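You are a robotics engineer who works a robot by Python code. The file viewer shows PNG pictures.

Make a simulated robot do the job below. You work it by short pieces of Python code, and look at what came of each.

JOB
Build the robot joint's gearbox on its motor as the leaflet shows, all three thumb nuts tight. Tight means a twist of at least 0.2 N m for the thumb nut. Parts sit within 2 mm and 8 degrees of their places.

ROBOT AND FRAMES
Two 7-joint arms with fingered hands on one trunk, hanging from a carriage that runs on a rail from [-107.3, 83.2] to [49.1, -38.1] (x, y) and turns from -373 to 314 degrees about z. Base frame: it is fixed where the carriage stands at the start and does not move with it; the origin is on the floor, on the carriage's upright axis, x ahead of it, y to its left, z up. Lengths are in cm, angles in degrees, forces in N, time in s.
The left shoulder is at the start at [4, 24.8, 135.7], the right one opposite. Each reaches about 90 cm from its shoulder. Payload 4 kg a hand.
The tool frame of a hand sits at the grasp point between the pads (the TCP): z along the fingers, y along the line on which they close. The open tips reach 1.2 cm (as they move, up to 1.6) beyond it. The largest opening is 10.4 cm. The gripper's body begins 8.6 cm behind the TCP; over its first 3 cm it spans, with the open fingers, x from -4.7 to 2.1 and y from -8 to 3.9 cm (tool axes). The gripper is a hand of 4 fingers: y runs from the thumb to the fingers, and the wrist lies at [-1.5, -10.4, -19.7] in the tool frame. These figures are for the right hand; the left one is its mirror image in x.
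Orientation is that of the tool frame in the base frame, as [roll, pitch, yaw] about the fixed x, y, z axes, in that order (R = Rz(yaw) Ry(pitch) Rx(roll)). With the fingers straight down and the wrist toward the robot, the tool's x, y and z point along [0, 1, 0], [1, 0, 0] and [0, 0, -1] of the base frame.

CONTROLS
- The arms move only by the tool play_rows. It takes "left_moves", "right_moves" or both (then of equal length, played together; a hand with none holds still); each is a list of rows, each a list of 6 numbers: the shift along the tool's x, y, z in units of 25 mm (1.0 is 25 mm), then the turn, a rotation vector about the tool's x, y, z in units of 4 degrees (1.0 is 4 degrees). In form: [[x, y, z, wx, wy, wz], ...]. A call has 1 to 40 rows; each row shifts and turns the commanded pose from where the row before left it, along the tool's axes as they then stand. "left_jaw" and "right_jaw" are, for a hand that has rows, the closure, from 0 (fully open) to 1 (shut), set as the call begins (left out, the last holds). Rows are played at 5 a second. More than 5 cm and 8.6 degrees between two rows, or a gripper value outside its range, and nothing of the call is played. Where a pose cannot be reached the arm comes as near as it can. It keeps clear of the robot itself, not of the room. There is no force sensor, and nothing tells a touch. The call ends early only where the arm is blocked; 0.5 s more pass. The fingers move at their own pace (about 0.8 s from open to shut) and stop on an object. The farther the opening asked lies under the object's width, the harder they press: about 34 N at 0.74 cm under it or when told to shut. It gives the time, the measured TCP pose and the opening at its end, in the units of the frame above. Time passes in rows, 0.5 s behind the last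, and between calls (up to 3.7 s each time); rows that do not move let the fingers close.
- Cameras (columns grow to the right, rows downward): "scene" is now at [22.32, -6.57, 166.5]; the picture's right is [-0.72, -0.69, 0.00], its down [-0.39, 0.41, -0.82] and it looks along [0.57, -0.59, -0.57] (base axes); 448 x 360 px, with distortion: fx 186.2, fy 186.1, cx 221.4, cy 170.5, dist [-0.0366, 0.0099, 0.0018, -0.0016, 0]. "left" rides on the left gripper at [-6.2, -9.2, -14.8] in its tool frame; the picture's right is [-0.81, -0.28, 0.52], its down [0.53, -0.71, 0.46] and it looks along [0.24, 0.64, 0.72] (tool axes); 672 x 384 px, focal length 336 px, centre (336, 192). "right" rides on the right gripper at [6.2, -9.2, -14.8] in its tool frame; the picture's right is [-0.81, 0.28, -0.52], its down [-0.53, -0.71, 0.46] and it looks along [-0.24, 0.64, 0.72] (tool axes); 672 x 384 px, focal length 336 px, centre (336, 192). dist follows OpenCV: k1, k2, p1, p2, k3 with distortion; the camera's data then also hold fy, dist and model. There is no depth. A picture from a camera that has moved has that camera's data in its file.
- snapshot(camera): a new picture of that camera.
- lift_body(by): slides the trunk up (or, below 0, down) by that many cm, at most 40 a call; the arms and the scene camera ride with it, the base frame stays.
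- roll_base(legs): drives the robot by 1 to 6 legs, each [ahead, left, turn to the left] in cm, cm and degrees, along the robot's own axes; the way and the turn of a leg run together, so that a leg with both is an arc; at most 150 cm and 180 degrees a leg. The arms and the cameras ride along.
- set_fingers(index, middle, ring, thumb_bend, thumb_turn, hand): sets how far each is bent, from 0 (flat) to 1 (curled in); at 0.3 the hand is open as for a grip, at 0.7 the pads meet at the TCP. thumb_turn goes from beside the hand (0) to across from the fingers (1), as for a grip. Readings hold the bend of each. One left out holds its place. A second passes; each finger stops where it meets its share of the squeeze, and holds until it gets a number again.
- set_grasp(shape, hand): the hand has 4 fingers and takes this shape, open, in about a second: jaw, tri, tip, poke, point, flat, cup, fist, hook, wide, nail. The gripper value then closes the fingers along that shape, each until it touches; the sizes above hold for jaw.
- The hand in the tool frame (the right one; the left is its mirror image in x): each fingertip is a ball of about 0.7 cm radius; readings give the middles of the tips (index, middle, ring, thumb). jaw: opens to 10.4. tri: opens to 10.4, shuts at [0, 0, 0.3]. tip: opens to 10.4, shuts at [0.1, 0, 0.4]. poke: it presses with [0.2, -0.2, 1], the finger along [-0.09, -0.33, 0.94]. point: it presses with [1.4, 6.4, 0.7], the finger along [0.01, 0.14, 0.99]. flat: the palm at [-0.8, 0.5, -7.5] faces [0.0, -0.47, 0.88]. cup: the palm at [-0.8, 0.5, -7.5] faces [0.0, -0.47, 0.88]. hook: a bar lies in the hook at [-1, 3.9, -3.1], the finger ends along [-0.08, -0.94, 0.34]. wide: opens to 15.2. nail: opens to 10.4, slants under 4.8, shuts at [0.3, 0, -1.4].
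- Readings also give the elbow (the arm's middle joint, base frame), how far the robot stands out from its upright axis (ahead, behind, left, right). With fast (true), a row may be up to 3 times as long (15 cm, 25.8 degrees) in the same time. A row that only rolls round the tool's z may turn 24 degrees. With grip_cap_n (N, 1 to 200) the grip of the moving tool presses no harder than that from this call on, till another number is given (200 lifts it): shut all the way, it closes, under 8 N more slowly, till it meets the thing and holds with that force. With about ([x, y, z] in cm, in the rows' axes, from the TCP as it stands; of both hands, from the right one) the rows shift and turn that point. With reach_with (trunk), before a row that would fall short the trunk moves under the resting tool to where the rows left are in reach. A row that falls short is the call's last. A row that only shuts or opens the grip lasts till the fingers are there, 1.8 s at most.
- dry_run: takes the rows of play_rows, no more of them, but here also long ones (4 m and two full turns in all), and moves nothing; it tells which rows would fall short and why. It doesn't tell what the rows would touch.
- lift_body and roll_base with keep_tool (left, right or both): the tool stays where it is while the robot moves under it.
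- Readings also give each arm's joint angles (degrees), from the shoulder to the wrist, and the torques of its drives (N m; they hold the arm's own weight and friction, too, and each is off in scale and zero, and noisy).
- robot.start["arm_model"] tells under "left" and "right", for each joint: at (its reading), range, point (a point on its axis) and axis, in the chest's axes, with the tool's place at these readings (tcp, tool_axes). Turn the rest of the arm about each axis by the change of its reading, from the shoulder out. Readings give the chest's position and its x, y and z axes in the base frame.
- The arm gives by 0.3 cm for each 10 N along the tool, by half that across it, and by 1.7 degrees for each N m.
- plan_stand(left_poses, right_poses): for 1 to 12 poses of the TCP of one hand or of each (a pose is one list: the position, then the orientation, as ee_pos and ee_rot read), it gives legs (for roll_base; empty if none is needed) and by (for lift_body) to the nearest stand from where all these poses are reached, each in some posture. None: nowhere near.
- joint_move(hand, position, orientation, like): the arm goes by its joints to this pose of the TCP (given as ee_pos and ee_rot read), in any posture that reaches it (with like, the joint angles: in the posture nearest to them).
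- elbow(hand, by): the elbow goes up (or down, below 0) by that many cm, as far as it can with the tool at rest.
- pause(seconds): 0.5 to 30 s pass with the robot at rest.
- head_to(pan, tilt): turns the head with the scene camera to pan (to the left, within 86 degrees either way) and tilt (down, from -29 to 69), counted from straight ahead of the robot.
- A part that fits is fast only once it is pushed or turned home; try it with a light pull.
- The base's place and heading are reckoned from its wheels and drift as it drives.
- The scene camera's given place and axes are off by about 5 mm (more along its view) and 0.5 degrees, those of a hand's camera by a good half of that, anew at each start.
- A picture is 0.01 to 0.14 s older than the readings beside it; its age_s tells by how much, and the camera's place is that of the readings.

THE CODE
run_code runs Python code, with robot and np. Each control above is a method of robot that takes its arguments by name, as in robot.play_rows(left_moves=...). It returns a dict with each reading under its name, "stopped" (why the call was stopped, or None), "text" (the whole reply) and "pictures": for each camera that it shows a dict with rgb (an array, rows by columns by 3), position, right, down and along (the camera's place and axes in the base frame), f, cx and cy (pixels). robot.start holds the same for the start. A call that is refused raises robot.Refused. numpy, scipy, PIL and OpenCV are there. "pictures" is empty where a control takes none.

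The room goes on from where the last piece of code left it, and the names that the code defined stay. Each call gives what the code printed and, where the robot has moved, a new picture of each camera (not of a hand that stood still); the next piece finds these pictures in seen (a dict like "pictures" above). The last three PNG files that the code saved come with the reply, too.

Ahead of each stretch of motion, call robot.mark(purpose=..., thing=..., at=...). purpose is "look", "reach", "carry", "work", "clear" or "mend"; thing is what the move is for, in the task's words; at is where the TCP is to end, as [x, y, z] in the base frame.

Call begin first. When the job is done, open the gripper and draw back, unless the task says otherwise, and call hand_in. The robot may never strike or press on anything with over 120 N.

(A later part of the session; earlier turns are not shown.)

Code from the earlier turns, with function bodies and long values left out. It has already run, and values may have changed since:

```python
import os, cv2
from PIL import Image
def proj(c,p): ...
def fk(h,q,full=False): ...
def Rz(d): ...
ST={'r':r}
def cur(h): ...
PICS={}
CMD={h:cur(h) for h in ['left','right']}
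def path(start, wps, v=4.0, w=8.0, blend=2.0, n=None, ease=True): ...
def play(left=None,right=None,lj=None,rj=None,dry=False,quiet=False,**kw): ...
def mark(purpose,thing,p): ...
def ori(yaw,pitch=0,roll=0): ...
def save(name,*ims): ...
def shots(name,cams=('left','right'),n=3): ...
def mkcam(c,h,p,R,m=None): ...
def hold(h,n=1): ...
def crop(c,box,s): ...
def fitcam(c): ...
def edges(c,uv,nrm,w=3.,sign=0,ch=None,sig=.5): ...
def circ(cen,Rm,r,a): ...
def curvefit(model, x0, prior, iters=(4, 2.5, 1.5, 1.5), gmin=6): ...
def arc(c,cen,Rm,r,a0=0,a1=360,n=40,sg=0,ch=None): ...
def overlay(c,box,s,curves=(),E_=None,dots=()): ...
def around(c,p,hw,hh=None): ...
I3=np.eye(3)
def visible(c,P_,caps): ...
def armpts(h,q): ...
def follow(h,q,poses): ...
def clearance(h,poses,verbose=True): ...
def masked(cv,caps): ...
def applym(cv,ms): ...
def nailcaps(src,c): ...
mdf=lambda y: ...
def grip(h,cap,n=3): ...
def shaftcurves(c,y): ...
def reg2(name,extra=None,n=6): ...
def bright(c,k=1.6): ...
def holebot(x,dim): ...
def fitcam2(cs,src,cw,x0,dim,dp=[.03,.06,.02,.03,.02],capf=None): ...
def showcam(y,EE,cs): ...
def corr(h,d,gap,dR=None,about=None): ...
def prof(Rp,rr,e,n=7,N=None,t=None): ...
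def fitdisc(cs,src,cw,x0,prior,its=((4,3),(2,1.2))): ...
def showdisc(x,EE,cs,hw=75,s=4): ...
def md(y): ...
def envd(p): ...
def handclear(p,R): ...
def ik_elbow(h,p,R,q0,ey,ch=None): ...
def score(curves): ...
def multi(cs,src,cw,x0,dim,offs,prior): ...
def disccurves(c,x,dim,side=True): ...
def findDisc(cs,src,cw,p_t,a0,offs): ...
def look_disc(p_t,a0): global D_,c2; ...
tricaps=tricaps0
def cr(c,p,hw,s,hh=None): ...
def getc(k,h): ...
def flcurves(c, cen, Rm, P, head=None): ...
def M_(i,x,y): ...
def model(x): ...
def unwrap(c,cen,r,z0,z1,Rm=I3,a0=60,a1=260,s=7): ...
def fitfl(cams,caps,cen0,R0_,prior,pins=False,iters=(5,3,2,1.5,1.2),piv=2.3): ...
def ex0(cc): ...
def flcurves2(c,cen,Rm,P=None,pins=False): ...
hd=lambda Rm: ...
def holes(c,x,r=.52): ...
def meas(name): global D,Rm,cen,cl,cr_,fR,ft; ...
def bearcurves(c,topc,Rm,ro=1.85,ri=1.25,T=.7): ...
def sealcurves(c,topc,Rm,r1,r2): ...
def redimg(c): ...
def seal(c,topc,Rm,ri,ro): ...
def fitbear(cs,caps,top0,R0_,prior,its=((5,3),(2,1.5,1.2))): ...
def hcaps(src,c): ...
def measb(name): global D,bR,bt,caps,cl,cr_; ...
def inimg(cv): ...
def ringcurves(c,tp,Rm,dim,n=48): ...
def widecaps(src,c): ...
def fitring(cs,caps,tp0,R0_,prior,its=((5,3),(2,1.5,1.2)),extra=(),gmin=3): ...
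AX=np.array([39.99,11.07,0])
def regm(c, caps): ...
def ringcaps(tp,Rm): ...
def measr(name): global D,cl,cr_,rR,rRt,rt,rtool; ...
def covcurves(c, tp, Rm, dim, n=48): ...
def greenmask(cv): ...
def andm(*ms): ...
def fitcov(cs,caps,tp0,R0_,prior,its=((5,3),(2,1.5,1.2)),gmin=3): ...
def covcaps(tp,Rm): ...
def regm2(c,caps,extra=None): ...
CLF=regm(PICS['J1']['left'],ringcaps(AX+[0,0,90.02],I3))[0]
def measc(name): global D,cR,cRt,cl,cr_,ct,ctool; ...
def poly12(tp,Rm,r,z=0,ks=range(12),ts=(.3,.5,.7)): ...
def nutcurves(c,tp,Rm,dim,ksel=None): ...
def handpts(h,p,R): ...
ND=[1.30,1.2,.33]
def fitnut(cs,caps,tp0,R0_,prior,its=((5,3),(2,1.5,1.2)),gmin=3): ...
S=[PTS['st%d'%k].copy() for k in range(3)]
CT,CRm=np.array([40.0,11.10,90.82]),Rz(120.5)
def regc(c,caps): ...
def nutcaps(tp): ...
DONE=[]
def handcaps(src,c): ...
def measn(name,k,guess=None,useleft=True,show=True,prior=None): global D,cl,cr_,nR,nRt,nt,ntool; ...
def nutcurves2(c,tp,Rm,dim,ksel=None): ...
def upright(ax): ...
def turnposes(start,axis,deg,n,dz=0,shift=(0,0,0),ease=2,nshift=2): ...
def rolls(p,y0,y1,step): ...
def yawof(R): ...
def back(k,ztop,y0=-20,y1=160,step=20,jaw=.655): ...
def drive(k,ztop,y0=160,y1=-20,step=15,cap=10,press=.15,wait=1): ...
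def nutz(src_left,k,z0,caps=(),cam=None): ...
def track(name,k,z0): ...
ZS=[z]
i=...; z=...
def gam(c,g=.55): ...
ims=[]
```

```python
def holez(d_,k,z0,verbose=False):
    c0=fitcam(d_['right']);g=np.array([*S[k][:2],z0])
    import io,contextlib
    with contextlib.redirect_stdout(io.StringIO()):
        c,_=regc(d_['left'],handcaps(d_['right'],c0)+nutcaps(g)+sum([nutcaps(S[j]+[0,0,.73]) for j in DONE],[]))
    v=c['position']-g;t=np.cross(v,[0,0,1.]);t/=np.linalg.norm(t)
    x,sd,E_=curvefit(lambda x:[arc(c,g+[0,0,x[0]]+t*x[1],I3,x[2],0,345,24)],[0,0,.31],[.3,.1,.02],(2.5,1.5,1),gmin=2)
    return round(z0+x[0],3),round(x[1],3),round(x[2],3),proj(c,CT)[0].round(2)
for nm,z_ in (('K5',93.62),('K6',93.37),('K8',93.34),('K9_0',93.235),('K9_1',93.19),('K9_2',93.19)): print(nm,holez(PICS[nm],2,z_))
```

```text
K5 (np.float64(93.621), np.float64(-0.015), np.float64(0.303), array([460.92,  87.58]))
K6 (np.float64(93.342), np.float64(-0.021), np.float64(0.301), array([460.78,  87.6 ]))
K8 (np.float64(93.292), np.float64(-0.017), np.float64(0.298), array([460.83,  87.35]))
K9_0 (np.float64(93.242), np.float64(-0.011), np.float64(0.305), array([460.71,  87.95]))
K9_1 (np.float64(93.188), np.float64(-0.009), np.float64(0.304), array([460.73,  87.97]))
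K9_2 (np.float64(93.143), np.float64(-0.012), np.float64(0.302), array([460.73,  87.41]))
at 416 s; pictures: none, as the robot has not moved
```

```python
def track(name,k,z0):
    D=shots(name,n=5);o=holez(D,k,z0);print(name,'z',o[:3]);return float(o[0])
def drive(k,ztop,y0=160,y1=-20,step=17,cap=10,press=.03):
    pg=np.array([S[k][0],S[k][1],ztop-.3-press])
    play(right=[(pg+[0,0,press],ori(y0))],rj=1,grip_cap_n=cap,quiet=True)
    r=play(right=[(pg,ori(y0))]+rolls(pg,y0,y1,step));print(r['right_fingertips'],'t',r['clock']);return r
z=93.143;ZS=[z]
for i in range(3,9):
    back(2,z,step=22);drive(2,z);z=track('K9_%d'%i,2,z-.05);ZS.append(z)
    if ZS[-2]-z<.025 or z<92.905: break
save('a.png',*[crop(gam(PICS[nm]['left']),around(CLF,S[2]+[0,0,.1],28),6) for nm in ['K9_%d'%j for j in range(3,i+1)]])
```

```text
right at [37.47  6.51 93.03] err [ 0.01 -0.06  0.22] rot err [ 0.38 -0.14 -0.1 ] w 1.96 q [16.9, 2.8, -65.9, 103.7, -21.0, -103.7, 79.8]
[[0.93, 1.54, 0.32], [-0.97, 1.41, 0.27], [-2.58, -0.45, -6.58], [0.03, -1.77, 0.27]] t 423.5
K9_3 z (np.float64(93.09), np.float64(-0.029), np.float64(0.297))
right at [37.4   6.36 93.05] err [-0.06 -0.21  0.29] rot err [ 0.08 -0.35 -0.2 ] w 1.9 q [18.0, 3.2, -67.1, 103.6, -20.1, -104.3, 81.0]
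[[0.89, 1.5, 0.32], [-0.89, 1.38, 0.34], [-2.61, -0.39, -6.65], [-0.11, -1.75, 0.33]] t 431.2
K9_4 z (np.float64(93.043), np.float64(-0.023), np.float64(0.299))
right at [37.45  6.44 93.03] err [-0.01 -0.13  0.32] rot err [ 0.25 -0.2  -0.  ] w 1.84 q [20.0, 4.2, -68.7, 103.7, -17.7, -104.6, 82.8]
[[0.79, 1.62, 0.29], [-0.86, 1.44, 0.4], [-2.52, -0.41, -6.66], [-0.08, -1.8, 0.35]] t 438.5
K9_5 z (np.float64(92.991), np.float64(-0.021), np.float64(0.296))
right at [37.41  6.62 92.82] err [-0.05  0.05  0.16] rot err [ 0.25 -0.2   0.1 ] w 1.65 q [21.2, 4.5, -69.6, 103.4, -16.2, -104.9, 83.9]
[[0.97, 1.35, 0.39], [-0.89, 1.53, 0.4], [-2.5, -0.41, -6.54], [-0.11, -1.79, 0.28]] t 446.1
K9_6 z (np.float64(92.943), np.float64(-0.02), np.float64(0.298))
right at [37.58  6.71 92.88] err [0.12 0.13 0.27] rot err [ 0.   0.  -0.1] w 1.69 q [22.7, 4.7, -70.9, 103.0, -14.8, -105.6, 85.4]
[[0.95, 1.11, 0.43], [-0.9, 1.58, 0.26], [-2.47, -0.4, -6.57], [-0.3, -1.68, 0.34]] t 453.5
K9_7 z (np.float64(92.916), np.float64(-0.026), np.float64(0.299))
right at [37.66  5.89 92.8 ] err [ 0.2  -0.69  0.21] rot err [ 0.03 -0.22 -0.  ] w 1.0 q [25.8, 6.7, -73.4, 103.6, -11.1, -105.6, 88.5]
[[1.01, 1.18, 0.43], [-0.93, 0.59, 0.2], [-2.46, -0.36, -6.59], [-0.94, -1.02, 0.0]] t 461.4
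K9_8 z (np.float64(92.922), np.float64(-0.039), np.float64(0.318))
at 461 s; pictures: scene, right
```

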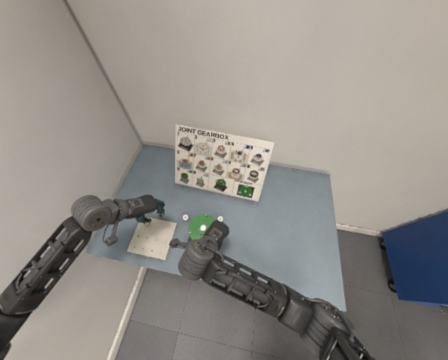

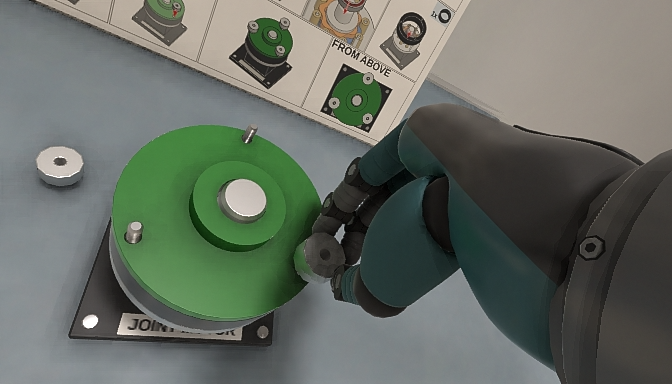

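```python
def vhead(c,tp,caps,hs=np.arange(0,30,1.)):
    # heading of the 12-gon from the radial wobble of its top and bottom rims
    out=[]
    for z,sel in ((0,None),(-1.2,1)):
        v=c['position']-tp;a0=np.degrees(np.arctan2(v[1],v[0]))
        a=np.arange(0,360,2.) if sel is None else np.arange(a0-70,a0+70,2.)
        P_=circ(tp+[0,0,z],I3,1.28,a);Q_=circ(tp+[0,0,z],I3,1.28,a+.5);Pr=circ(tp+[0,0,z],I3,1.38,a)
        uv=proj(c,P_);t=proj(c,Q_)-uv;t/=np.linalg.norm(t,axis=1)[:,None];n=np.c_[-t[:,1],t[:,0]]
        e,g=edges(c,uv,n,1.8,0,None);sc=((proj(c,Pr)-uv)*n).sum(1)/.1
        ok=(g>3)&visible(c,P_,caps);out.append((a[ok],(((e-uv)*n).sum(1)/sc)[ok],np.minimum(g[ok],12)*abs(sc[ok])))
    best=[]
    for h in hs:
        tot=0
        for a,r,w in out:
            if len(a)<12: continue
            m=1.3*np.cos(np.radians(15))/np.cos(np.radians((a-h)%30-15));A=np.radians(a)
            B=np.c_[np.ones_like(A),np.cos(A),np.sin(A),np.cos(2*A),np.sin(2*A)];ww=w.copy()
            for _ in range(4):
                co=np.linalg.lstsq(B*np.sqrt(ww)[:,None],(r-m)*np.sqrt(ww),rcond=None)[0];e=r-m-B@co;ww=w/(1+(e/.015)**2)
            tot+=(w*np.log(1+(e/.015)**2)).sum()
        best.append(tot)
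    best=np.array(best);return hs[best.argmin()],round(1-best.min()/best.max(),2)
def look(name,k,z0,n=8):
    import io,contextlib
    D=shots(name,n=n);c0=fitcam(D['right']);g=np.array([*S[k][:2],z0]);caps=handcaps(D['right'],c0)
    with contextlib.redirect_stdout(io.StringIO()):
        c,_=regc(D['right'],caps+nutcaps(g)+sum([nutcaps(S[j]+[0,0,.83]) for j in DONE],[]))
    r=ST['r']
    print(name,'head',vhead(c,g,handcaps(D['right'],c)),'yaw cmd',round(yawof(CMD['right'][1]),1),'read',round(yawof(cur('right')[1]),2),'cam',round(yawof(c['R']),2),'pos',(c['p']-CMD['right'][0]).round(2),'\n  tips',r['right_fingertips'],'tq',r['right_joint torques'])
    return c
zt=92.92
back(2,zt-.05,y1=50,step=18)
c=look('L0',2,zt);ims=[crop(gam(c),(290,195,380,315),4)]
play(right=hold('right',1),rj=1,grip_cap_n=30,quiet=True);play(right=hold('right',1),quiet=True)
c=look('L1',2,zt);ims.append(crop(gam(c),(290,195,380,315),4))
pg=CMD['right'][0]
play(right=rolls(pg,50,25,6),quiet=True)
c=look('L2',2,zt);ims.append(crop(gam(c),(290,195,380,315),4))
save('a.png',*ims)
```

```text
L0 head (np.float64(29.0), np.float64(0.59)) yaw cmd 50.0 read 50.5 cam 50.49 pos [0.19 0.11 0.41] 
  tips [[0.97, 2.51, 0.32], [-0.92, 2.54, 0.32], [-2.51, -0.67, -5.5], [0.03, -2.53, 0.28]] tq [9.33, -0.62, 4.48, 4.53, -0.04, 0.01, -0.09]
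L1 head (np.float64(1.0), np.float64(0.35)) yaw cmd 50.0 read 50.4 cam 50.4 pos [ 0.12 -0.06  0.13] 
  tips [[0.95, 1.48, 0.44], [-0.77, 1.41, 0.29], [-2.48, -0.51, -6.4], [-0.08, -1.69, 0.15]] tq [11.23, -2.65, 6.45, 6.75, -0.22, 0.97, 0.0]
L2 head (np.float64(28.0), np.float64(0.62)) yaw cmd 25.0 read 25.2 cam 25.02 pos [ 0.07 -0.23  0.01] 
  tips [[0.95, 1.48, 0.44], [-0.99, 1.13, 0.26], [-2.53, -0.36, -6.47], [-0.52, -1.4, 0.12]] tq [11.14, -5.97, 6.15, 7.71, -0.65, 1.15, 0.28]
at 468 s; pictures: scene, right, a.png
```

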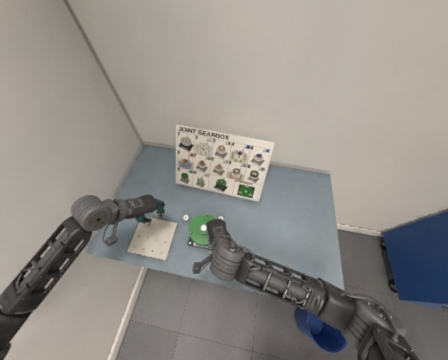

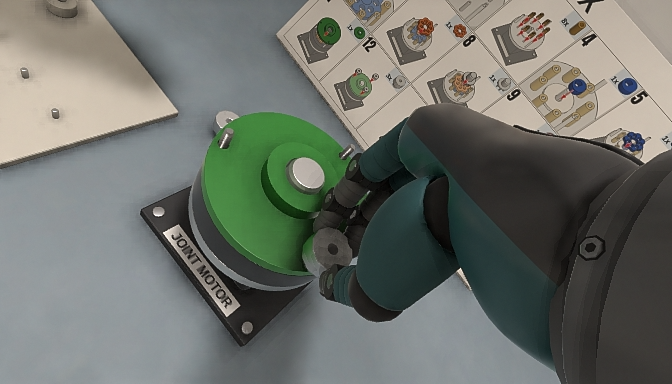

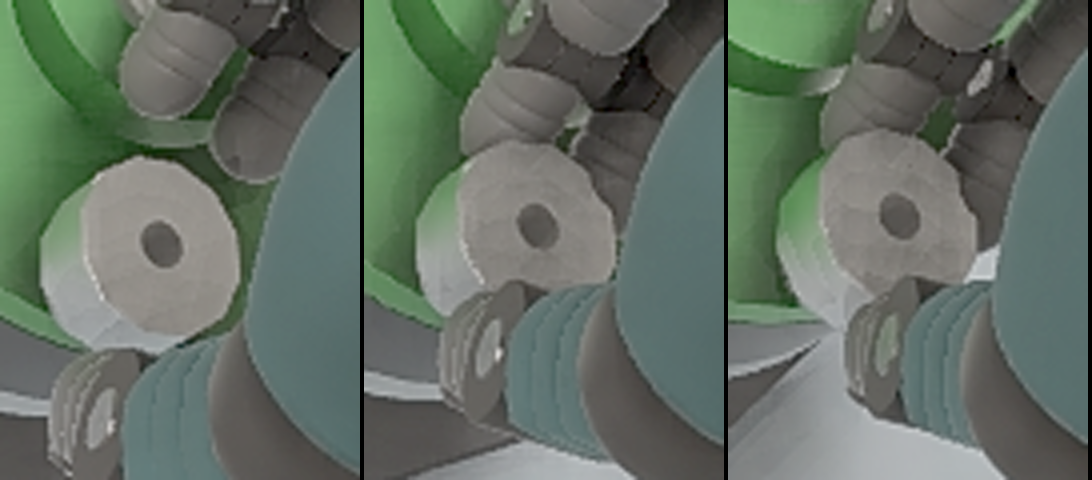

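```python
L_=[robot.snapshot(camera='scene') for _ in range(12)]
print(L_[0].keys())
if 'right_joint torques' in L_[0]:
    T_=np.array([x['right_joint torques'] for x in L_]);print(T_.mean(0),T_.std(0))
def wristM(q,tau):
    pos,RR,pts,axs=fk('right',np.array(q),True)
    M=np.linalg.solve(axs[4:7],np.array(tau)[4:7]);r=pos-pts[5];r/=np.linalg.norm(r)
    return (RR.T@M).round(2),round(float(r@M),3)
for nm,q,t in [('F2',[21.9,32.7,-45.1,87.8,46.8,-46.8,-13.5],[0,0,0,0,.12,.73,-.03]),('K4',PICS['K4']['right']['q'],[0,0,0,0,.56,.01,-.06]),('K5',PICS['K5']['right']['q'],[0,0,0,0,-.92,.55,-.05]),('K6',PICS['K6']['right']['q'],[0,0,0,0,-1.17,.36,-.02]),
   ('K8',PICS['K8']['right']['q'],[0,0,0,0,-.93,.4,.01]),('K9_0',PICS['K9_0']['right']['q'],[0,0,0,0,-.29,.87,.03]),('K9_1',PICS['K9_1']['right']['q'],[0,0,0,0,-.61,.93,.12]),('K9_2',PICS['K9_2']['right']['q'],[0,0,0,0,-1.27,.57,.02]),
   ('L0',PICS['L0']['right']['q'],[0,0,0,0,-.04,.01,-.09]),('L1',PICS['L1']['right']['q'],[0,0,0,0,-.22,.97,0]),('L2',PICS['L2']['right']['q'],[0,0,0,0,-.65,1.15,.28])]:
    print(nm,wristM(q,t))
```

```text
dict_keys(['stopped', 'text', 'taken', 'pictures'])
F2 (array([-0.75, -0.  , -0.03]), -0.083)
K4 (array([-0.55, -0.1 , -0.  ]), -0.084)
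K5 (array([-1.06,  0.16, -0.18]), -0.157)
K6 (array([-1.24, -0.01, -0.02]), -0.104)
K8 (array([-1.02,  0.11, -0.07]), -0.079)
K9_0 (array([-0.5 ,  0.63, -0.44]), -0.125)
K9_1 (array([-0.8 ,  0.68, -0.37]), -0.056)
K9_2 (array([-1.39,  0.25, -0.16]), -0.12)
L0 (array([-0.01, -0.05, -0.08]), -0.091)
L1 (array([-0.94,  0.28, -0.21]), -0.119)
L2 (array([-1.23,  0.64, -0.13]), 0.1)
at 468 s; pictures: none, as the robot has not moved
```

```python
def tq(tag=''):
    r=ST['r'];M,a=wristM(r['right_joint angles'],r['right_joint torques'])
    print(tag,'yaw',round(yawof(CMD['right'][1]),1),'err',round(yawof(cur('right')[1])-yawof(CMD['right'][1]),2),'twist',round((a+.10)/.882,2),'M',M,'w',r['right_gripper_width'],[r['right_fingertips'][j] for j in (0,1,3)]);return (a+.10)/.882
def offpose(k,y,z,ox): R=ori(y);return (np.array([S[k][0],S[k][1],z])+R@[ox,0,0],R)
zg=zt-.38
p0,R0_=CMD['right']
play(right=[(p0,R0_)]+path(CMD['right'],[offpose(2,16,zg,.35)],n=3),rj=.66,quiet=True);tq('open')
c=look('L3',2,zt);ims=[crop(gam(c),(290,195,380,315),4)]
play(right=hold('right',1),rj=1,grip_cap_n=200,quiet=True);tq('shut')
y=16
for j in range(3):
    play(right=[offpose(2,y-6,zg,.35),offpose(2,y-12,zg,.35)],quiet=True);y-=12;t_=tq('turn')
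    c=look('L4_%d'%j,2,zt);ims.append(crop(gam(c),(290,195,380,315),4))
    if t_>.45: break
save('a.png',*ims)
```

```text
open yaw 16.0 err -0.0 twist -0.03 M [-0.48  0.66 -0.46] w 3.58 [[0.75, 2.38, 0.37], [-0.93, 2.55, 0.39], [-0.01, -2.61, 0.29]]
L3 head (np.float64(29.0), np.float64(0.78)) yaw cmd 16.0 read 16.0 cam 15.89 pos [ 0.11 -0.09  0.27] 
  tips [[0.75, 2.38, 0.37], [-0.93, 2.55, 0.39], [-2.43, -0.66, -5.5], [-0.01, -2.61, 0.29]] tq [8.67, -5.59, 3.9, 6.48, -0.09, 0.93, 0.03]
shut yaw 16.0 err 0.1 twist 0.05 M [-0.9  -0.04  0.03] w 1.76 [[0.75, 1.01, 0.33], [-0.87, 1.59, 0.45], [-0.22, -1.79, 0.15]]
turn yaw 4.0 err 0.6 twist -0.02 M [ 0.27 -2.81  1.33] w 0.89 [[0.49, 0.33, 0.08], [-0.74, 1.35, 0.44], [0.53, -0.28, -0.25]]
L4_0 head (np.float64(15.0), np.float64(0.45)) yaw cmd 4.0 read 4.6 cam 4.59 pos [-0.1   0.84  0.15] 
  tips [[0.49, 0.33, 0.08], [-0.74, 1.35, 0.44], [-2.49, -0.6, -6.41], [0.53, -0.28, -0.25]] tq [8.41, 0.33, 4.35, 6.51, -0.59, -3.0, -0.63]
turn yaw -8.0 err 0.3 twist 0.12 M [ 1.83 -1.21  0.51] w 0.13 [[0.92, 0.03, 0.18], [-0.89, 0.72, 0.36], [0.15, 1.15, -0.64]]
L4_1 head (np.float64(29.0), np.float64(0.44)) yaw cmd -8.0 read -7.7 cam -7.83 pos [0.83 0.21 0.49] 
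  tips [[0.92, 0.03, 0.18], [-0.89, 0.72, 0.36], [-2.51, -0.38, -6.6], [0.15, 1.15, -0.64]] tq [3.69, -5.89, -0.16, 7.26, 1.63, -1.56, -0.32]
turn yaw -20.0 err 0.5 twist 0.08 M [ 1.56 -1.43  0.6 ] w 0.15 [[0.8, -0.09, 0.07], [-0.89, 0.72, 0.36], [0.23, 1.08, -0.72]]
L4_2 head (np.float64(28.0), np.float64(0.49)) yaw cmd -20.0 read -19.5 cam -19.64 pos [0.89 0.17 0.48] 
  tips [[0.8, -0.09, 0.07], [-0.89, 0.72, 0.36], [-2.51, -0.38, -6.6], [0.23, 1.08, -0.72]] tq [3.41, -7.03, 0.37, 7.1, 1.54, -1.57, -0.38]
at 475 s; pictures: scene, right, a.png
```

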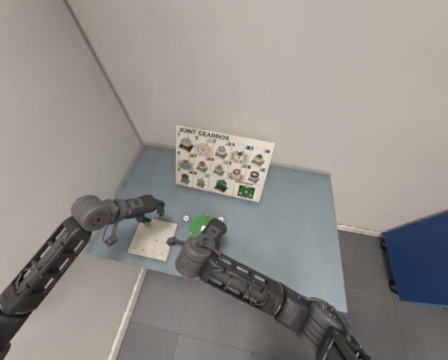

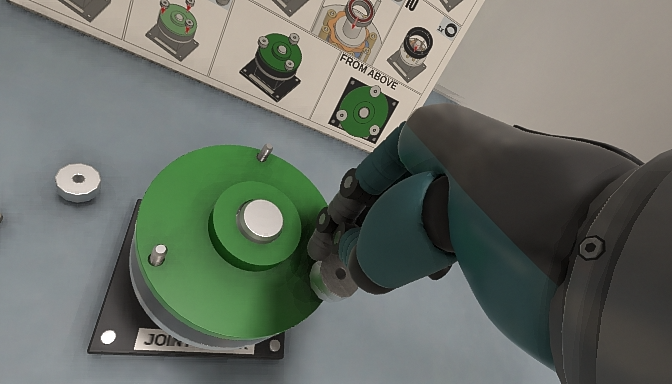

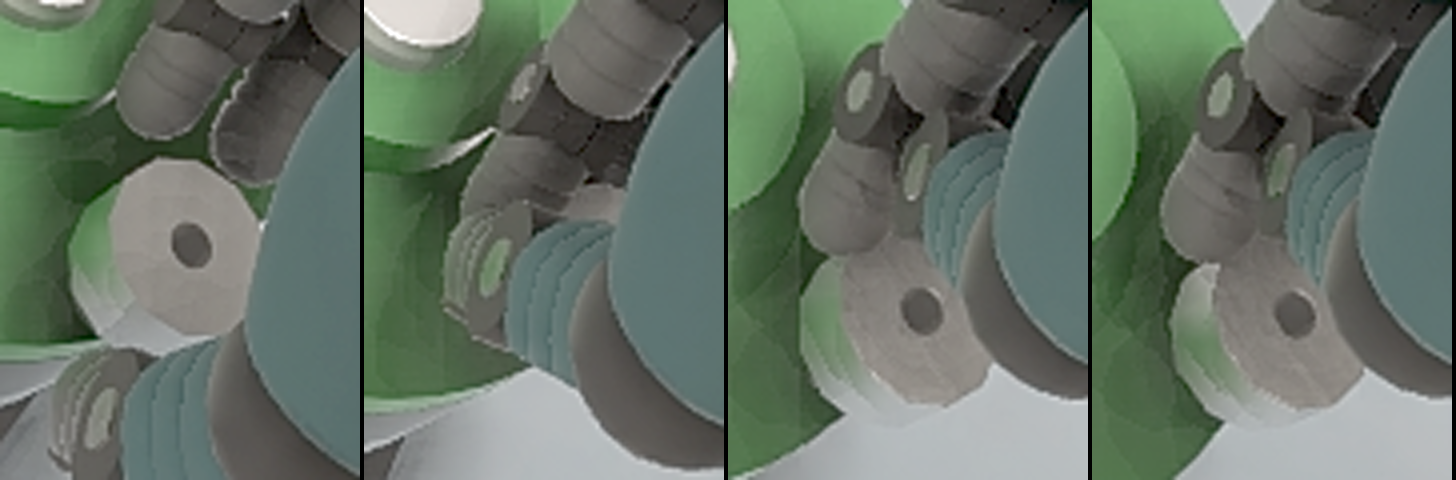

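```python
mark('mend','thumb nut',[*S[2][:2],92.5])
p0,R0_=CMD['right']
play(right=[(p0+[0,0,.4],R0_),(p0+[0,0,.9],R0_),(p0+[0,0,1.0],R0_)],rj=.65,quiet=True)
zg=zt-.55
play(right=path(CMD['right'],[offpose(2,12,zg+1,.1),offpose(2,12,zg,.1)],v=.5,w=8),quiet=True);tq('open')
c=look('L5',2,zt);ims=[crop(gam(c),(290,195,380,315),4)]
print('nut in tool',(c['R'].T@(np.array([*S[2][:2],zt])-c['p'])).round(2),holez(PICS['L5'],2,zt))
save('a.png',*ims,crop(gam(PICS['L5']['left']),around(CLF,S[2]+[0,0,.1],40),6))
```

```text
open yaw 12.0 err 0.1 twist 0.04 M [-0.7   0.22 -0.14] w 3.62 [[0.76, 2.46, 0.43], [-0.91, 2.63, 0.4], [0.01, -2.62, 0.28]]
L5 head (np.float64(0.0), np.float64(0.69)) yaw cmd 12.0 read 12.1 cam 11.83 pos [0.07 0.01 0.18] 
  tips [[0.76, 2.46, 0.43], [-0.91, 2.63, 0.4], [-2.52, -0.65, -5.58], [0.01, -2.62, 0.28]] tq [9.3, -4.3, 4.67, 6.74, -0.55, 0.51, 0.02]
nut in tool [-0.1  -0.07 -0.37] (np.float64(92.946), np.float64(-0.006), np.float64(0.306), array([461.75,  87.88]))
at 478 s; pictures: scene, right, a.png
```

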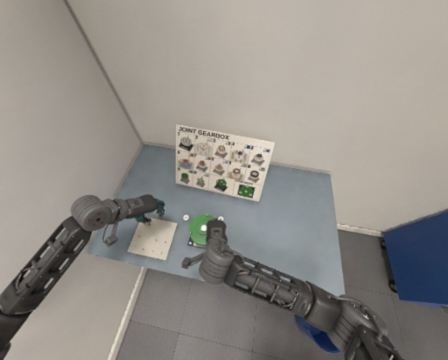

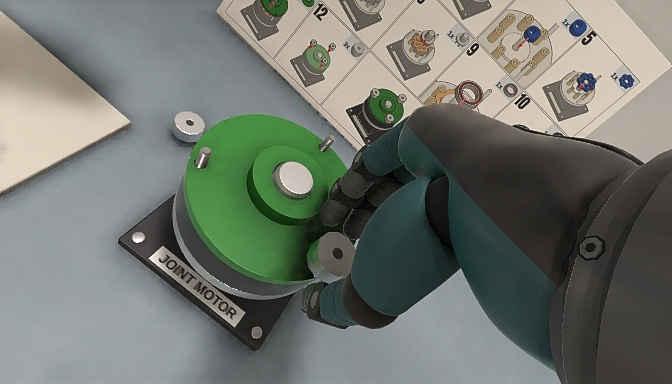

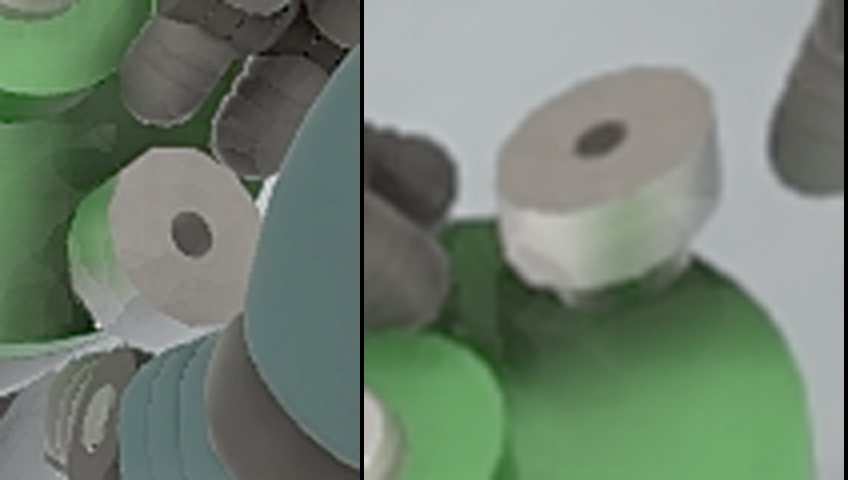

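```python
mark('work','thumb nut',CMD['right'][0])
play(right=hold('right',2),rj=.85,grip_cap_n=200,quiet=True);tq('shut')
y=12;ims=[]
for j in range(3):
    play(right=[offpose(2,y-10,zg,.1)],quiet=True) if False else play(right=[offpose(2,y-5,zg,.1),offpose(2,y-10,zg,.1)],quiet=True)
    y-=10;t_=tq('turn')
    c=look('L6_%d'%j,2,zt);ims.append(crop(gam(c),(290,195,380,315),4))
    nn=c['R'].T@(np.array([*S[2][:2],zt])-c['p']);print('nut in tool',nn.round(2))
    if t_>.4 or abs(nn[0])>.45: break
save('a.png',*ims)
```

```text
shut yaw 12.0 err 0.1 twist 0.02 M [-1.17  0.13 -0.08] w 1.97 [[0.83, 1.64, 0.31], [-0.89, 1.5, 0.39], [-0.04, -1.68, 0.19]]
turn yaw 2.0 err 0.4 twist 0.06 M [-1.63  0.02  0.06] w 1.95 [[0.91, 1.52, 0.35], [-0.88, 1.46, 0.33], [-0.24, -1.71, 0.17]]
L6_0 head (np.float64(28.0), np.float64(0.5)) yaw cmd 2.0 read 2.4 cam 2.26 pos [-0.05 -0.    0.11] 
  tips [[0.91, 1.52, 0.35], [-0.88, 1.46, 0.33], [-2.45, -0.4, -6.66], [-0.24, -1.71, 0.17]] tq [11.53, -6.01, 5.89, 7.1, -1.57, 0.43, 0.06]
nut in tool [-0.1   0.05 -0.44]
turn yaw -8.0 err 0.7 twist 0.21 M [-1.44  0.16  0.11] w 1.81 [[0.91, 1.52, 0.35], [-0.87, 1.47, 0.41], [-0.27, -1.76, 0.21]]
L6_1 head (np.float64(29.0), np.float64(0.51)) yaw cmd -8.0 read -7.3 cam -7.52 pos [-0.03 -0.03  0.14] 
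  tips [[0.91, 1.52, 0.35], [-0.87, 1.47, 0.41], [-2.45, -0.4, -6.66], [-0.27, -1.76, 0.21]] tq [10.86, -6.47, 5.99, 7.01, -1.42, 0.29, 0.19]
nut in tool [-0.07  0.02 -0.41]
turn yaw -18.0 err 0.3 twist 0.2 M [-1.5   0.02  0.19] w 1.83 [[0.78, 1.37, 0.29], [-0.85, 1.65, 0.39], [0.06, -1.67, 0.32]]
L6_2 head (np.float64(29.0), np.float64(0.62)) yaw cmd -18.0 read -17.7 cam -17.8 pos [0.06 0.09 0.12] 
  tips [[0.78, 1.37, 0.29], [-0.85, 1.65, 0.39], [-2.45, -0.4, -6.66], [0.06, -1.67, 0.32]] tq [10.66, -7.1, 5.11, 6.85, -1.5, -0.01, 0.16]
nut in tool [-0.2  -0.03 -0.43]
at 482 s; pictures: scene, right, a.png
```

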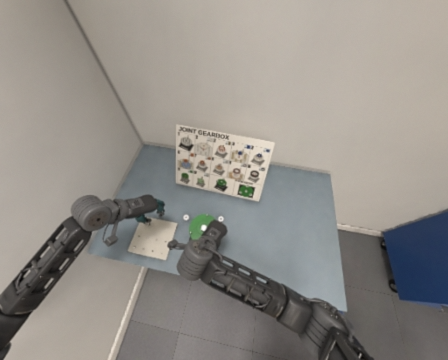

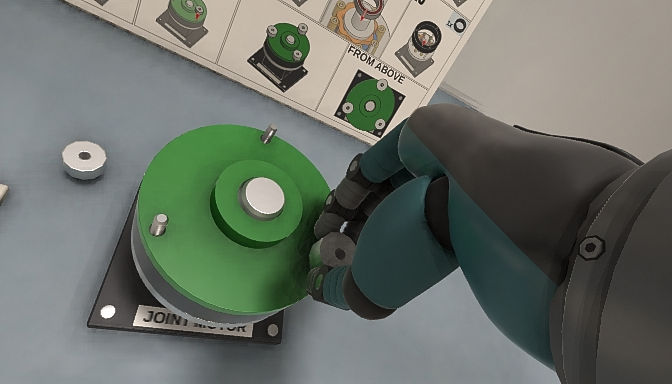

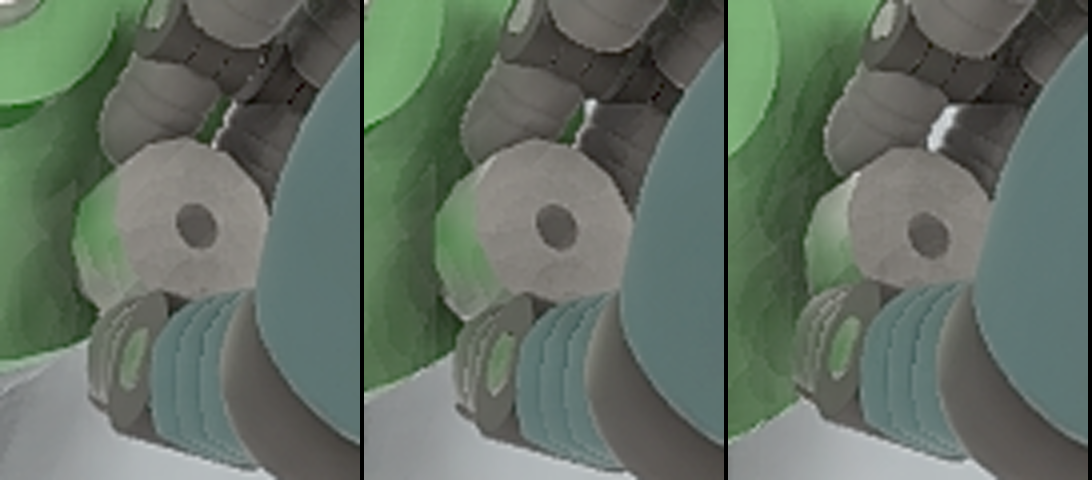

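```python
play(right=[CMD['right']]+[offpose(2,y_,zg,.03) for y_ in (-14,-6,2,10,15)],rj=.67,quiet=True);tq('open')
play(right=hold('right',2),rj=.895,grip_cap_n=200,quiet=True);tq('shut')
y=15;ims=[]
for j in range(3):
    play(right=[offpose(2,y-6,zg,.03),offpose(2,y-12,zg,.03)],quiet=True)
    y-=12;t_=tq('turn')
    c=look('L7_%d'%j,2,zt);ims.append(crop(gam(c),(290,195,380,315),4))
    nn=c['R'].T@(np.array([*S[2][:2],zt])-c['p']);print('nut in tool',nn.round(2))
    if t_>.42 or abs(nn[0])>.45: break
save('a.png',*ims)
```

```text
open yaw 15.0 err -0.1 twist 0.04 M [-0.74  0.21 -0.13] w 3.49 [[0.94, 2.38, 0.34], [-0.85, 2.4, 0.4], [0.02, -2.51, 0.36]]
shut yaw 15.0 err 0.5 twist 0.02 M [-1.73 -0.05  0.06] w 1.65 [[0.94, 1.53, 0.26], [-1.05, 1.38, 0.21], [0.03, -1.44, 0.21]]
turn yaw 3.0 err 0.4 twist 0.13 M [-1.62 -0.07  0.18] w 1.69 [[0.94, 1.53, 0.26], [-0.75, 1.44, 0.25], [-0.41, -1.58, 0.18]]
L7_0 head (np.float64(29.0), np.float64(0.71)) yaw cmd 3.0 read 3.4 cam 3.23 pos [-0.08  0.05  0.09] 
  tips [[0.94, 1.53, 0.26], [-0.75, 1.44, 0.25], [-2.52, -0.4, -6.6], [-0.41, -1.58, 0.18]] tq [11.28, -5.52, 6.01, 6.69, -1.6, 0.3, 0.1]
nut in tool [-0.08  0.07 -0.46]
turn yaw -9.0 err 0.9 twist 0.26 M [-1.62  0.05  0.24] w 1.76 [[0.76, 1.37, 0.27], [-0.97, 1.47, 0.32], [-0.57, -1.54, 0.13]]
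L7_1 head (np.float64(27.0), np.float64(0.64)) yaw cmd -9.0 read -8.1 cam -8.28 pos [-0.09  0.15  0.06] 
  tips [[0.76, 1.37, 0.27], [-0.97, 1.47, 0.32], [-2.52, -0.4, -6.6], [-0.57, -1.54, 0.13]] tq [11.4, -6.17, 5.56, 6.67, -1.63, 0.16, 0.22]
nut in tool [-0.16  0.11 -0.49]
turn yaw -21.0 err 0.8 twist 0.31 M [-1.59  0.27  0.17] w 1.71 [[0.88, 1.33, 0.31], [-0.89, 1.55, 0.25], [-0.41, -1.59, 0.14]]
L7_2 head (np.float64(15.0), np.float64(0.56)) yaw cmd -21.0 read -20.2 cam -20.4 pos [-0.09  0.04  0.07] 
  tips [[0.88, 1.33, 0.31], [-0.89, 1.55, 0.25], [-2.52, -0.4, -6.6], [-0.41, -1.59, 0.14]] tq [10.75, -6.74, 5.17, 7.31, -1.61, 0.15, 0.3]
nut in tool [-0.03  0.1  -0.48]
at 489 s; pictures: scene, a.png
```

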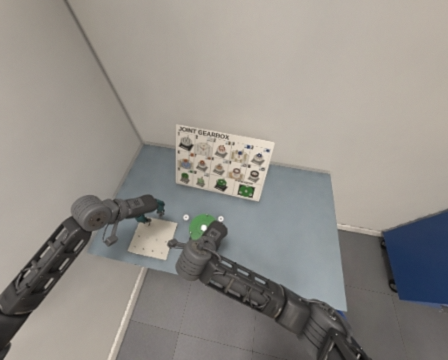

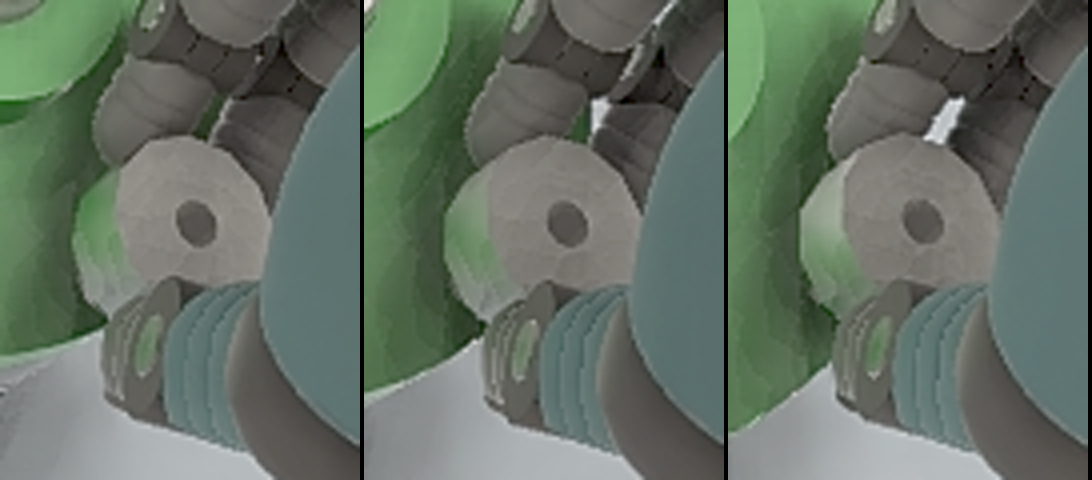

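```python
play(right=[CMD['right']]+[offpose(2,y_,zg,.03) for y_ in (-16,-8,0,8,15,20)],rj=.67,quiet=True);tq('open')
c=look('L8',2,zt);print(holez(PICS['L8'],2,zt))
play(right=hold('right',2),rj=.905,grip_cap_n=200,quiet=True);tq('shut')
y=20;ims=[]
for j in range(2):
    play(right=[offpose(2,y-d_,zg,.03) for d_ in (7,14,20)],quiet=True)
    y-=20;t_=tq('turn')
    c=look('L9_%d'%j,2,zt);ims.append(crop(gam(c),(290,195,380,315),4))
    nn=c['R'].T@(np.array([*S[2][:2],zt])-c['p']);print('nut in tool',nn.round(2))
    if t_>.42 or abs(nn[0])>.45: break
save('a.png',*ims)
```

```text
open yaw 20.0 err 0.3 twist 0.01 M [-0.56  0.46 -0.31] w 3.39 [[0.76, 2.27, 0.38], [-0.9, 2.42, 0.43], [0.06, -2.53, 0.28]]
L8 head (np.float64(15.0), np.float64(0.63)) yaw cmd 20.0 read 20.3 cam 20.38 pos [ 0.19 -0.03  0.31] 
  tips [[0.76, 2.27, 0.38], [-0.9, 2.42, 0.43], [-2.44, -0.63, -5.46], [0.06, -2.53, 0.28]] tq [9.08, -4.01, 4.47, 6.49, -0.23, 0.75, 0.03]
(np.float64(92.958), np.float64(0.005), np.float64(0.312), array([461.67,  88.36]))
shut yaw 20.0 err 0.4 twist 0.02 M [-1.41 -0.08  0.06] w 1.44 [[0.77, 1.28, 0.27], [-0.87, 1.51, 0.32], [0.06, -1.4, 0.27]]
turn yaw 0.0 err 0.3 twist 0.15 M [-1.58 -0.33  0.34] w 1.42 [[0.99, 1.25, 0.28], [-1.02, 1.5, 0.3], [-0.36, -1.34, 0.15]]
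L9_0 head (np.float64(14.0), np.float64(0.65)) yaw cmd 0.0 read 0.3 cam 0.2 pos [-0.05  0.17  0.1 ] 
  tips [[0.99, 1.25, 0.28], [-1.02, 1.5, 0.3], [-2.58, -0.31, -6.66], [-0.36, -1.34, 0.15]] tq [11.1, -4.06, 6.49, 7.08, -1.65, -0.05, 0.07]
nut in tool [-0.19  0.05 -0.45]
turn yaw -20.0 err 0.9 twist 0.38 M [-1.88 -0.78  0.83] w 1.42 [[0.99, 1.25, 0.28], [-1.02, 1.57, 0.46], [-0.59, -1.37, 0.14]]
L9_1 head (np.float64(8.0), np.float64(0.55)) yaw cmd -20.0 read -19.1 cam -19.07 pos [-0.01  0.23  0.08] 
  tips [[0.99, 1.25, 0.28], [-1.02, 1.57, 0.46], [-2.58, -0.31, -6.66], [-0.59, -1.37, 0.14]] tq [10.85, -4.94, 5.82, 6.33, -1.91, -1.04, 0.19]
nut in tool [-0.25  0.08 -0.47]
at 495 s; pictures: scene, a.png
```

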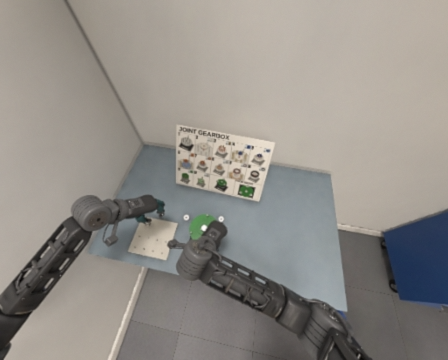

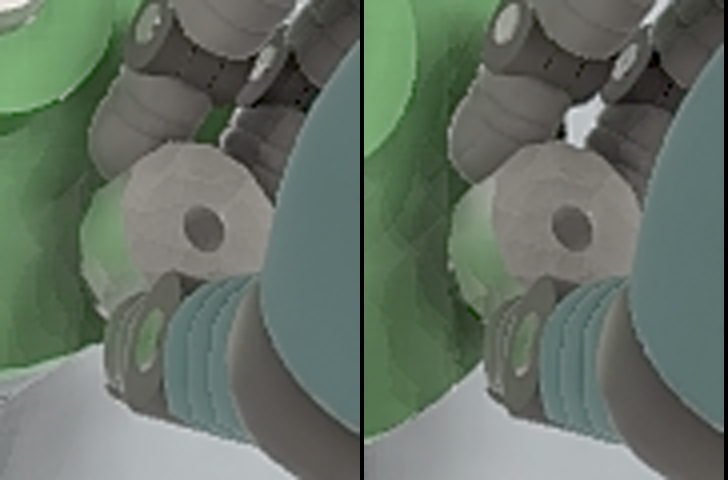

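```python
def shift(a,b,box):
    A,B=[cv2.cvtColor(x['rgb'][box[1]:box[3],box[0]:box[2]],cv2.COLOR_RGB2GRAY).astype(np.float32) for x in (a,b)]
    W_=np.eye(2,3,dtype=np.float32);cv2.findTransformECC(A,B,W_,cv2.MOTION_TRANSLATION,(3,100,1e-5),None,1);return W_[:,2].round(2)
a=PICS['K1']['left']
for nm in ('K9_6','K9_8','L2','L5','L8','L9_1'):
    b=PICS[nm]['left'];print(nm,'nut2',shift(a,b,(380,205,420,245)),'board',shift(a,b,(400,255,620,380)),'base',shift(a,b,(410,175,540,228)),'leaflet',shift(a,b,(130,30,300,100)),'cover',shift(a,b,(430,120,540,165)))
save('a.png',PICS['L9_1']['left']['rgb'],a['rgb'])
```

```text
K9_6 nut2 [-0.29 -0.59] board [-0.64 -0.8 ] base [-0.5  -0.56] leaflet [-0.26 -0.44] cover [-0.46 -0.52]
K9_8 nut2 [-1.11  1.86] board [-1.14  2.61] base [-0.94  2.05] leaflet [-1.02  1.15] cover [-1.1   2.22]
L2 nut2 [-0.46  0.29] board [-0.67  0.36] base [-0.55  0.31] leaflet [-0.39  0.15] cover [-0.51  0.4 ]
L5 nut2 [0.29 0.03] board [0.32 0.03] base [0.28 0.01] leaflet [0.26 0.02] cover [0.33 0.1 ]
L8 nut2 [0.05 0.34] board [0.17 0.53] base [0.09 0.39] leaflet [0.01 0.18] cover [0.28 0.65]
L9_1 nut2 [ 0.18 -1.37] board [-0.25 -1.98] base [-0.1  -1.45] leaflet [ 0.34 -0.89] cover [-0.01 -1.31]
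at 495 s; pictures: a.png
```

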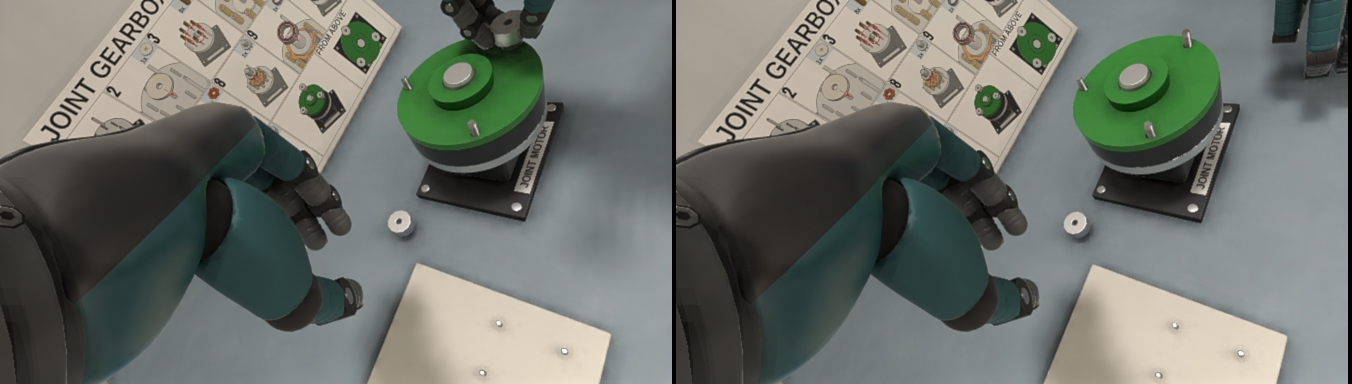

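```python
DONE=[2]
RS=[(S[k]+[0,0,z],ori(y)) for k in (0,1) for y in range(-20,161,20) for z in (.5,2.5)]+[(np.array([45.3,21.42,z]),ori(y)) for z in (82,86,90,94,95.5) for y in (150,)]
RP=[handpts('right',*s) for s in RS];RPp=np.vstack([a for a,b in RP]);RPr=np.concatenate([b for a,b in RP])
G=AX+[0,0,93];PP=np.array([S[k]+[0,0,z] for k in range(3) for z in (-1,2.5)])
for p,yaw in [((42,32,106),-45),((44,31,106),-50),((46,31,105),-55),((48,31,104),-60),((45,30,107),-50),((50,31,103),-68)]:
    p=np.array(p,float);c=mkcam(PICS['F0']['left'],'left',p,ori(yaw))
    v=c['position']-G;u=proj(c,PP);a,b=handpts('left',p,ori(yaw))
    gap=(np.linalg.norm(a[:,None]-RPp[None],axis=2)-b[:,None]-RPr[None]).min()
    print(p,yaw,u.min(0).round(),u.max(0).round(),'elev',np.degrees(np.arctan2(v[2],np.hypot(*v[:2]))).round(),'az',np.degrees(np.arctan2(v[1],v[0])).round(),'d',np.linalg.norm(v).round(1),'gap',gap.round(1))
    clearance('left',path(CMD['left'],[(p,ori(yaw))]))
n3=np.array([47.77,6.13,82.05])
for y in (45,60,75):
    a,b=handpts('right',n3+[0,0,-.15],ori(y));m=(a[:,2]+b>86.8)&(a[:,2]-b<91);print(y,(np.hypot(*(a[m]-AX)[:,:2].T)-5.8-b[m]).round(1))
n2=np.array([45.3,21.42,82.05])
for y in (90,120,150,178):
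    a,b=handpts('right',n2+[0,0,-.15],ori(y));m=(a[:,2]+b>86.8)&(a[:,2]-b<93);print(y,(np.hypot(*(a[m]-AX)[:,:2].T)-6.5-b[m]).round(1))
    clearance('right',path(CMD['right'],[((45,15,96),ori(y)),(n2+[0,0,12],ori(y)),(n2,ori(y))]))
```

```text
[ 42.  32. 106.] -45 [446.  48.] [544. 152.] elev 48.0 az 111.0 d 37.1 gap 3.5
ik err 0.01 max elbow y 50.1 max wrist y 40.5 end q [-10.  50.  11. 125.  70. -76. -23.]
[ 44.  31. 106.] -50 [445.  53.] [541. 157.] elev 49.0 az 106.0 d 36.6 gap 2.1
ik err 0.02 max elbow y 50.0 max wrist y 40.0 end q [ -2.  50.   5. 120.  72. -77. -27.]
[ 46.  31. 105.] -55 [445.  40.] [541. 144.] elev 48.0 az 101.0 d 36.1 gap 1.2
ik err 0.0 max elbow y 49.6 max wrist y 40.4 end q [  4.  50.  -1. 114.  74. -78. -34.]
[ 48.  31. 104.] -60 [445.  25.] [548. 128.] elev 46.0 az 95.0 d 35.7 gap 1.0
ik err 0.0 max elbow y 49.1 max wrist y 40.8 end q [ 11.  49.  -6. 108.  76. -79. -41.]
[ 45.  30. 107.] -50 [456.  67.] [553. 172.] elev 51.0 az 105.0 d 36.5 gap 1.7
ik err 0.02 max elbow y 49.7 max wrist y 39.0 end q [  3.  50.   2. 120.  71. -79. -25.]
[ 50.  31. 103.] -68 [433.  11.] [542. 106.] elev 43.0 az 88.0 d 35.9 gap 1.4
ik err 0.0 max elbow y 48.9 max wrist y 41.3 end q [ 18.  47. -11. 100.  79. -82. -51.]
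45 [3.5 5.4 1.3 0.6 3.4]
60 [2.6 4.9 2.1 1.1 3.8]
75 [1.7 4.2 2.9 1.6 4.1]
90 [ 6.8  7.4  0.3  0.8  2.6 -2.1]
ik err 0.01 max elbow y -15.1 max wrist y 11.0 end q [ 48. -12. -81.  41.  77. -42. -50.]
120 [6.  7.5 1.7 1.6 4.2 1.1]
ik err 1.67 max elbow y -9.8 max wrist y 13.1 end q [ 54. -22. -90.  21. 106. -55. -93.]
150 [4.5 6.7 3.4 2.6 5.4 4. ]
ik err 4.97 max elbow y -9.8 max wrist y 14.8 end q [  54.  -22.  -83.   22.   93.  -68. -113.]
178 [2.7 5.4 4.9 3.5 6.  6.1]
ik err 18.02 max elbow y -9.8 max wrist y 21.7 end q [  63.  -22. -146.   20.  163.  -67.  171.]
at 495 s; pictures: none, as the robot has not moved
```

```python
for h,ys in (('right',(60,30,0,-30)),('left',(0,-32,-60))):
  for y in ys:
    a,b=handpts(h,n2+[0,0,-.15],ori(y));m=(a[:,2]+b>86.8)&(a[:,2]-b<93);print(h,y,(np.hypot(*(a[m]-AX)[:,:2].T)-6.0-b[m]).round(1))
    clearance(h,path(CMD[h],[(n2+[0,0,14],ori(y)),(n2,ori(y))]))
q0=np.array(ST['r']['left_joint angles']);p=S[1]+[0,0,1.2]
F0=follow('left',q0,path(CMD['left'],[(p,ori(-40))]))
for lim in (80,-140):
    ys=np.arange(-40,lim+(1 if lim>0 else -1),10*np.sign(lim))
    F_=follow('left',F0[-1][0],[(p,ori(y)) for y in ys])
    for y,f in list(zip(ys,F_))[::2]: print(y,round(f[1],2),f[0].round(),armpts('left',f[0])[0][3].round())
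```

```text
right 60 [ 7.2  7.   0.3  1.   1.4 -3.8]
ik err 0.02 max elbow y -18.1 max wrist y 11.6 end q [ 42.  -6. -81.  57.  37. -39.   9.]
right 30 [ 6.4  5.4  1.   1.4  0.2 -3.2]
ik err 0.02 max elbow y -16.3 max wrist y 14.9 end q [ 37. -10. -79.  59.   6. -52.  52.]
right 0 [ 4.8  3.3  2.5  2.3  0.  -0.4]
ik err 0.01 max elbow y -11.0 max wrist y 19.9 end q [ 35. -20. -77.  49.  -7. -67.  80.]
right -30 [2.8 1.2 4.2 3.3 1.  2.7]
ik err 3.83 max elbow y -9.8 max wrist y 24.2 end q [ 40. -22. -86.  43.   5. -82. 110.]
left 0 [6.3 7.9 2.5 2.3 5.  2.2]
ik err 0.01 max elbow y 46.8 max wrist y 35.8 end q [-10.  18. -16. 105.  -0. -56.  24.]
left -32 [4.5 6.9 4.4 3.4 6.1 5.2]
ik err 0.01 max elbow y 46.8 max wrist y 35.6 end q [ -5.  28. -18. 101.  34. -51. -15.]
left -60 [2.6 5.4 5.7 4.2 6.5 7.1]
ik err 0.02 max elbow y 47.2 max wrist y 35.9 end q [  3.  33. -22.  93.  59. -57. -50.]
-40 0.02 [-14.  31. -17. 129.  30. -67.  -8.] [  0.  41. 108.]
-20 0.0 [-18.  22. -17. 131.  10. -70.   8.] [ -3.  36. 106.]
0 0.0 [-21.  11. -19. 132. -11. -74.  22.] [ -5.  30. 105.]
20 0.0 [-22.   1. -21. 130. -30. -79.  36.] [ -6.  24. 105.]
40 0.0 [-21.  -9. -22. 125. -45. -85.  50.] [ -5.  19. 105.]
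60 0.0 [-18. -17. -22. 119. -57. -91.  64.] [ -3.  14. 106.]
80 0.0 [ -13.  -22.  -19.  113.  -64. -101.   79.] [  0.  12. 106.]
-40 0.02 [-14.  31. -17. 129.  30. -67.  -8.] [  0.  41. 108.]
-60 0.0 [ -7.  38. -20. 124.  49. -66. -27.] [  4.  44. 109.]
-80 0.0 [  2.  41. -25. 118.  64. -71. -47.] [  7.  45. 111.]
-100 0.0 [ 10.  41. -30. 111.  74. -80. -64.] [ 11.  45. 111.]
-120 0.0 [ 19.  38. -36. 105.  78. -91. -80.] [ 15.  44. 111.]
-140 0.0 [  26.   35.  -42.  100.   80. -101.  -95.] [ 18.  42. 112.]
at 495 s; pictures: none, as the robot has not moved
```

```python
a,b=handpts('left',*CMD['left'])
for y in (-20,-10,0,10,30,60,90,120,160):
    p_,r_=handpts('right',S[0]+[0,0,1.0],ori(y));print(y,(np.linalg.norm(a[:,None]-p_[None],axis=2)-b[:,None]-r_[None]).min().round(1),end=' | ')
q0=np.array(ST['r']['right_joint angles']);print(q0)
Rn=ori(59.8);pn=n3+[0,0,-.55+.35-.1]
p0,R0_=CMD['right']
Rp=path(CMD['right'],[(p0+[0,0,2.2],R0_,1.5),((45,6,95),ori(35)),(pn+[.6,-.4,10],Rn),(pn+[.3,-.2,4],Rn),(pn+[0,0,1.7],Rn,2)],v=3,w=8)
clearance('right',Rp)
F_=follow('right',q0,Rp+path(Rp[-1],[(pn+[0,0,13],Rn),(S[0]+[0,0,2.5],ori(160)),(S[0]+[0,0,1],ori(-20))]));print(max(f[1] for f in F_),F_[-1][0].round(),F_[-25][0].round())
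```

```text
-20 3.1 | -10 4.8 | 0 6.7 | 10 8.6 | 30 11.2 | 60 9.1 | 90 7.4 | 120 6.8 | 160 7.4 | [  25.2    5.8  -73.3  102.8  -11.6 -105.1   87.5]
ik err 0.01 max elbow y -25.0 max wrist y 8.8 end q [ 43.  19. -79.  80.  45. -40.   3.]
0.012412852792192773 [ 38.  -3. -74.  85.  -2. -99.  90.] [  63.   -7.  -81.   46.   98.  -89. -105.]
at 495 s; pictures: none, as the robot has not moved
```

```python
mark('clear','thumb nut',p0+[0,0,2.2])
play(right=[(p0,R0_),(p0+[0,0,.5],R0_)],rj=.63,quiet=True)
mark('reach','thumb nut',pn)
Rp=path(CMD['right'],[(p0+[0,0,2.3],R0_,1.5),((45.5,5.6,95),ori(40)),(pn+[.7,-.5,11],Rn),(pn+[.3,-.2,4],Rn),(pn+[0,0,1.7],Rn,2)],v=3,w=8)
play(right=Rp)
D=shots('M1',n=5);cr_=fitcam(D['right']);print(D['right']['tips'].tolist())
nt,nR,ME,s,sd=fitnut([cr_],tricaps(D['right'],cr_),n3,Rz(14.8),[.3,.3,.03,.2,.2,5]);print(nt,hd(nR),sd,cr_['R'].T@(nt-cr_['p']))
save('a.png',overlay(cr_,around(cr_,nt,90),4,[k[1] for k in nutcurves(cr_,nt,nR,ND)],[e for m,e in ME]),crop(D['left'],(340,0,580,180),4))
```

```text
right at [47.74  6.16 83.64] err [-0.03  0.03  0.19] rot err [-0.05 -0.09  0.2 ] w 3.8 q [42.7, 19.0, -78.5, 80.7, 45.1, -40.9, 2.5]
[[0.85, 2.57, 0.38], [-0.87, 2.6, 0.44], [-2.59, -0.61, -5.6], [-0.07, -2.67, 0.24]]
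[47.69  5.88 82.07] 15.150974205334036 [0.02 0.01 0.03 0.2  0.19 2.31] [-0.06 -0.16  1.53]
at 501 s; pictures: scene, right, a.png
```

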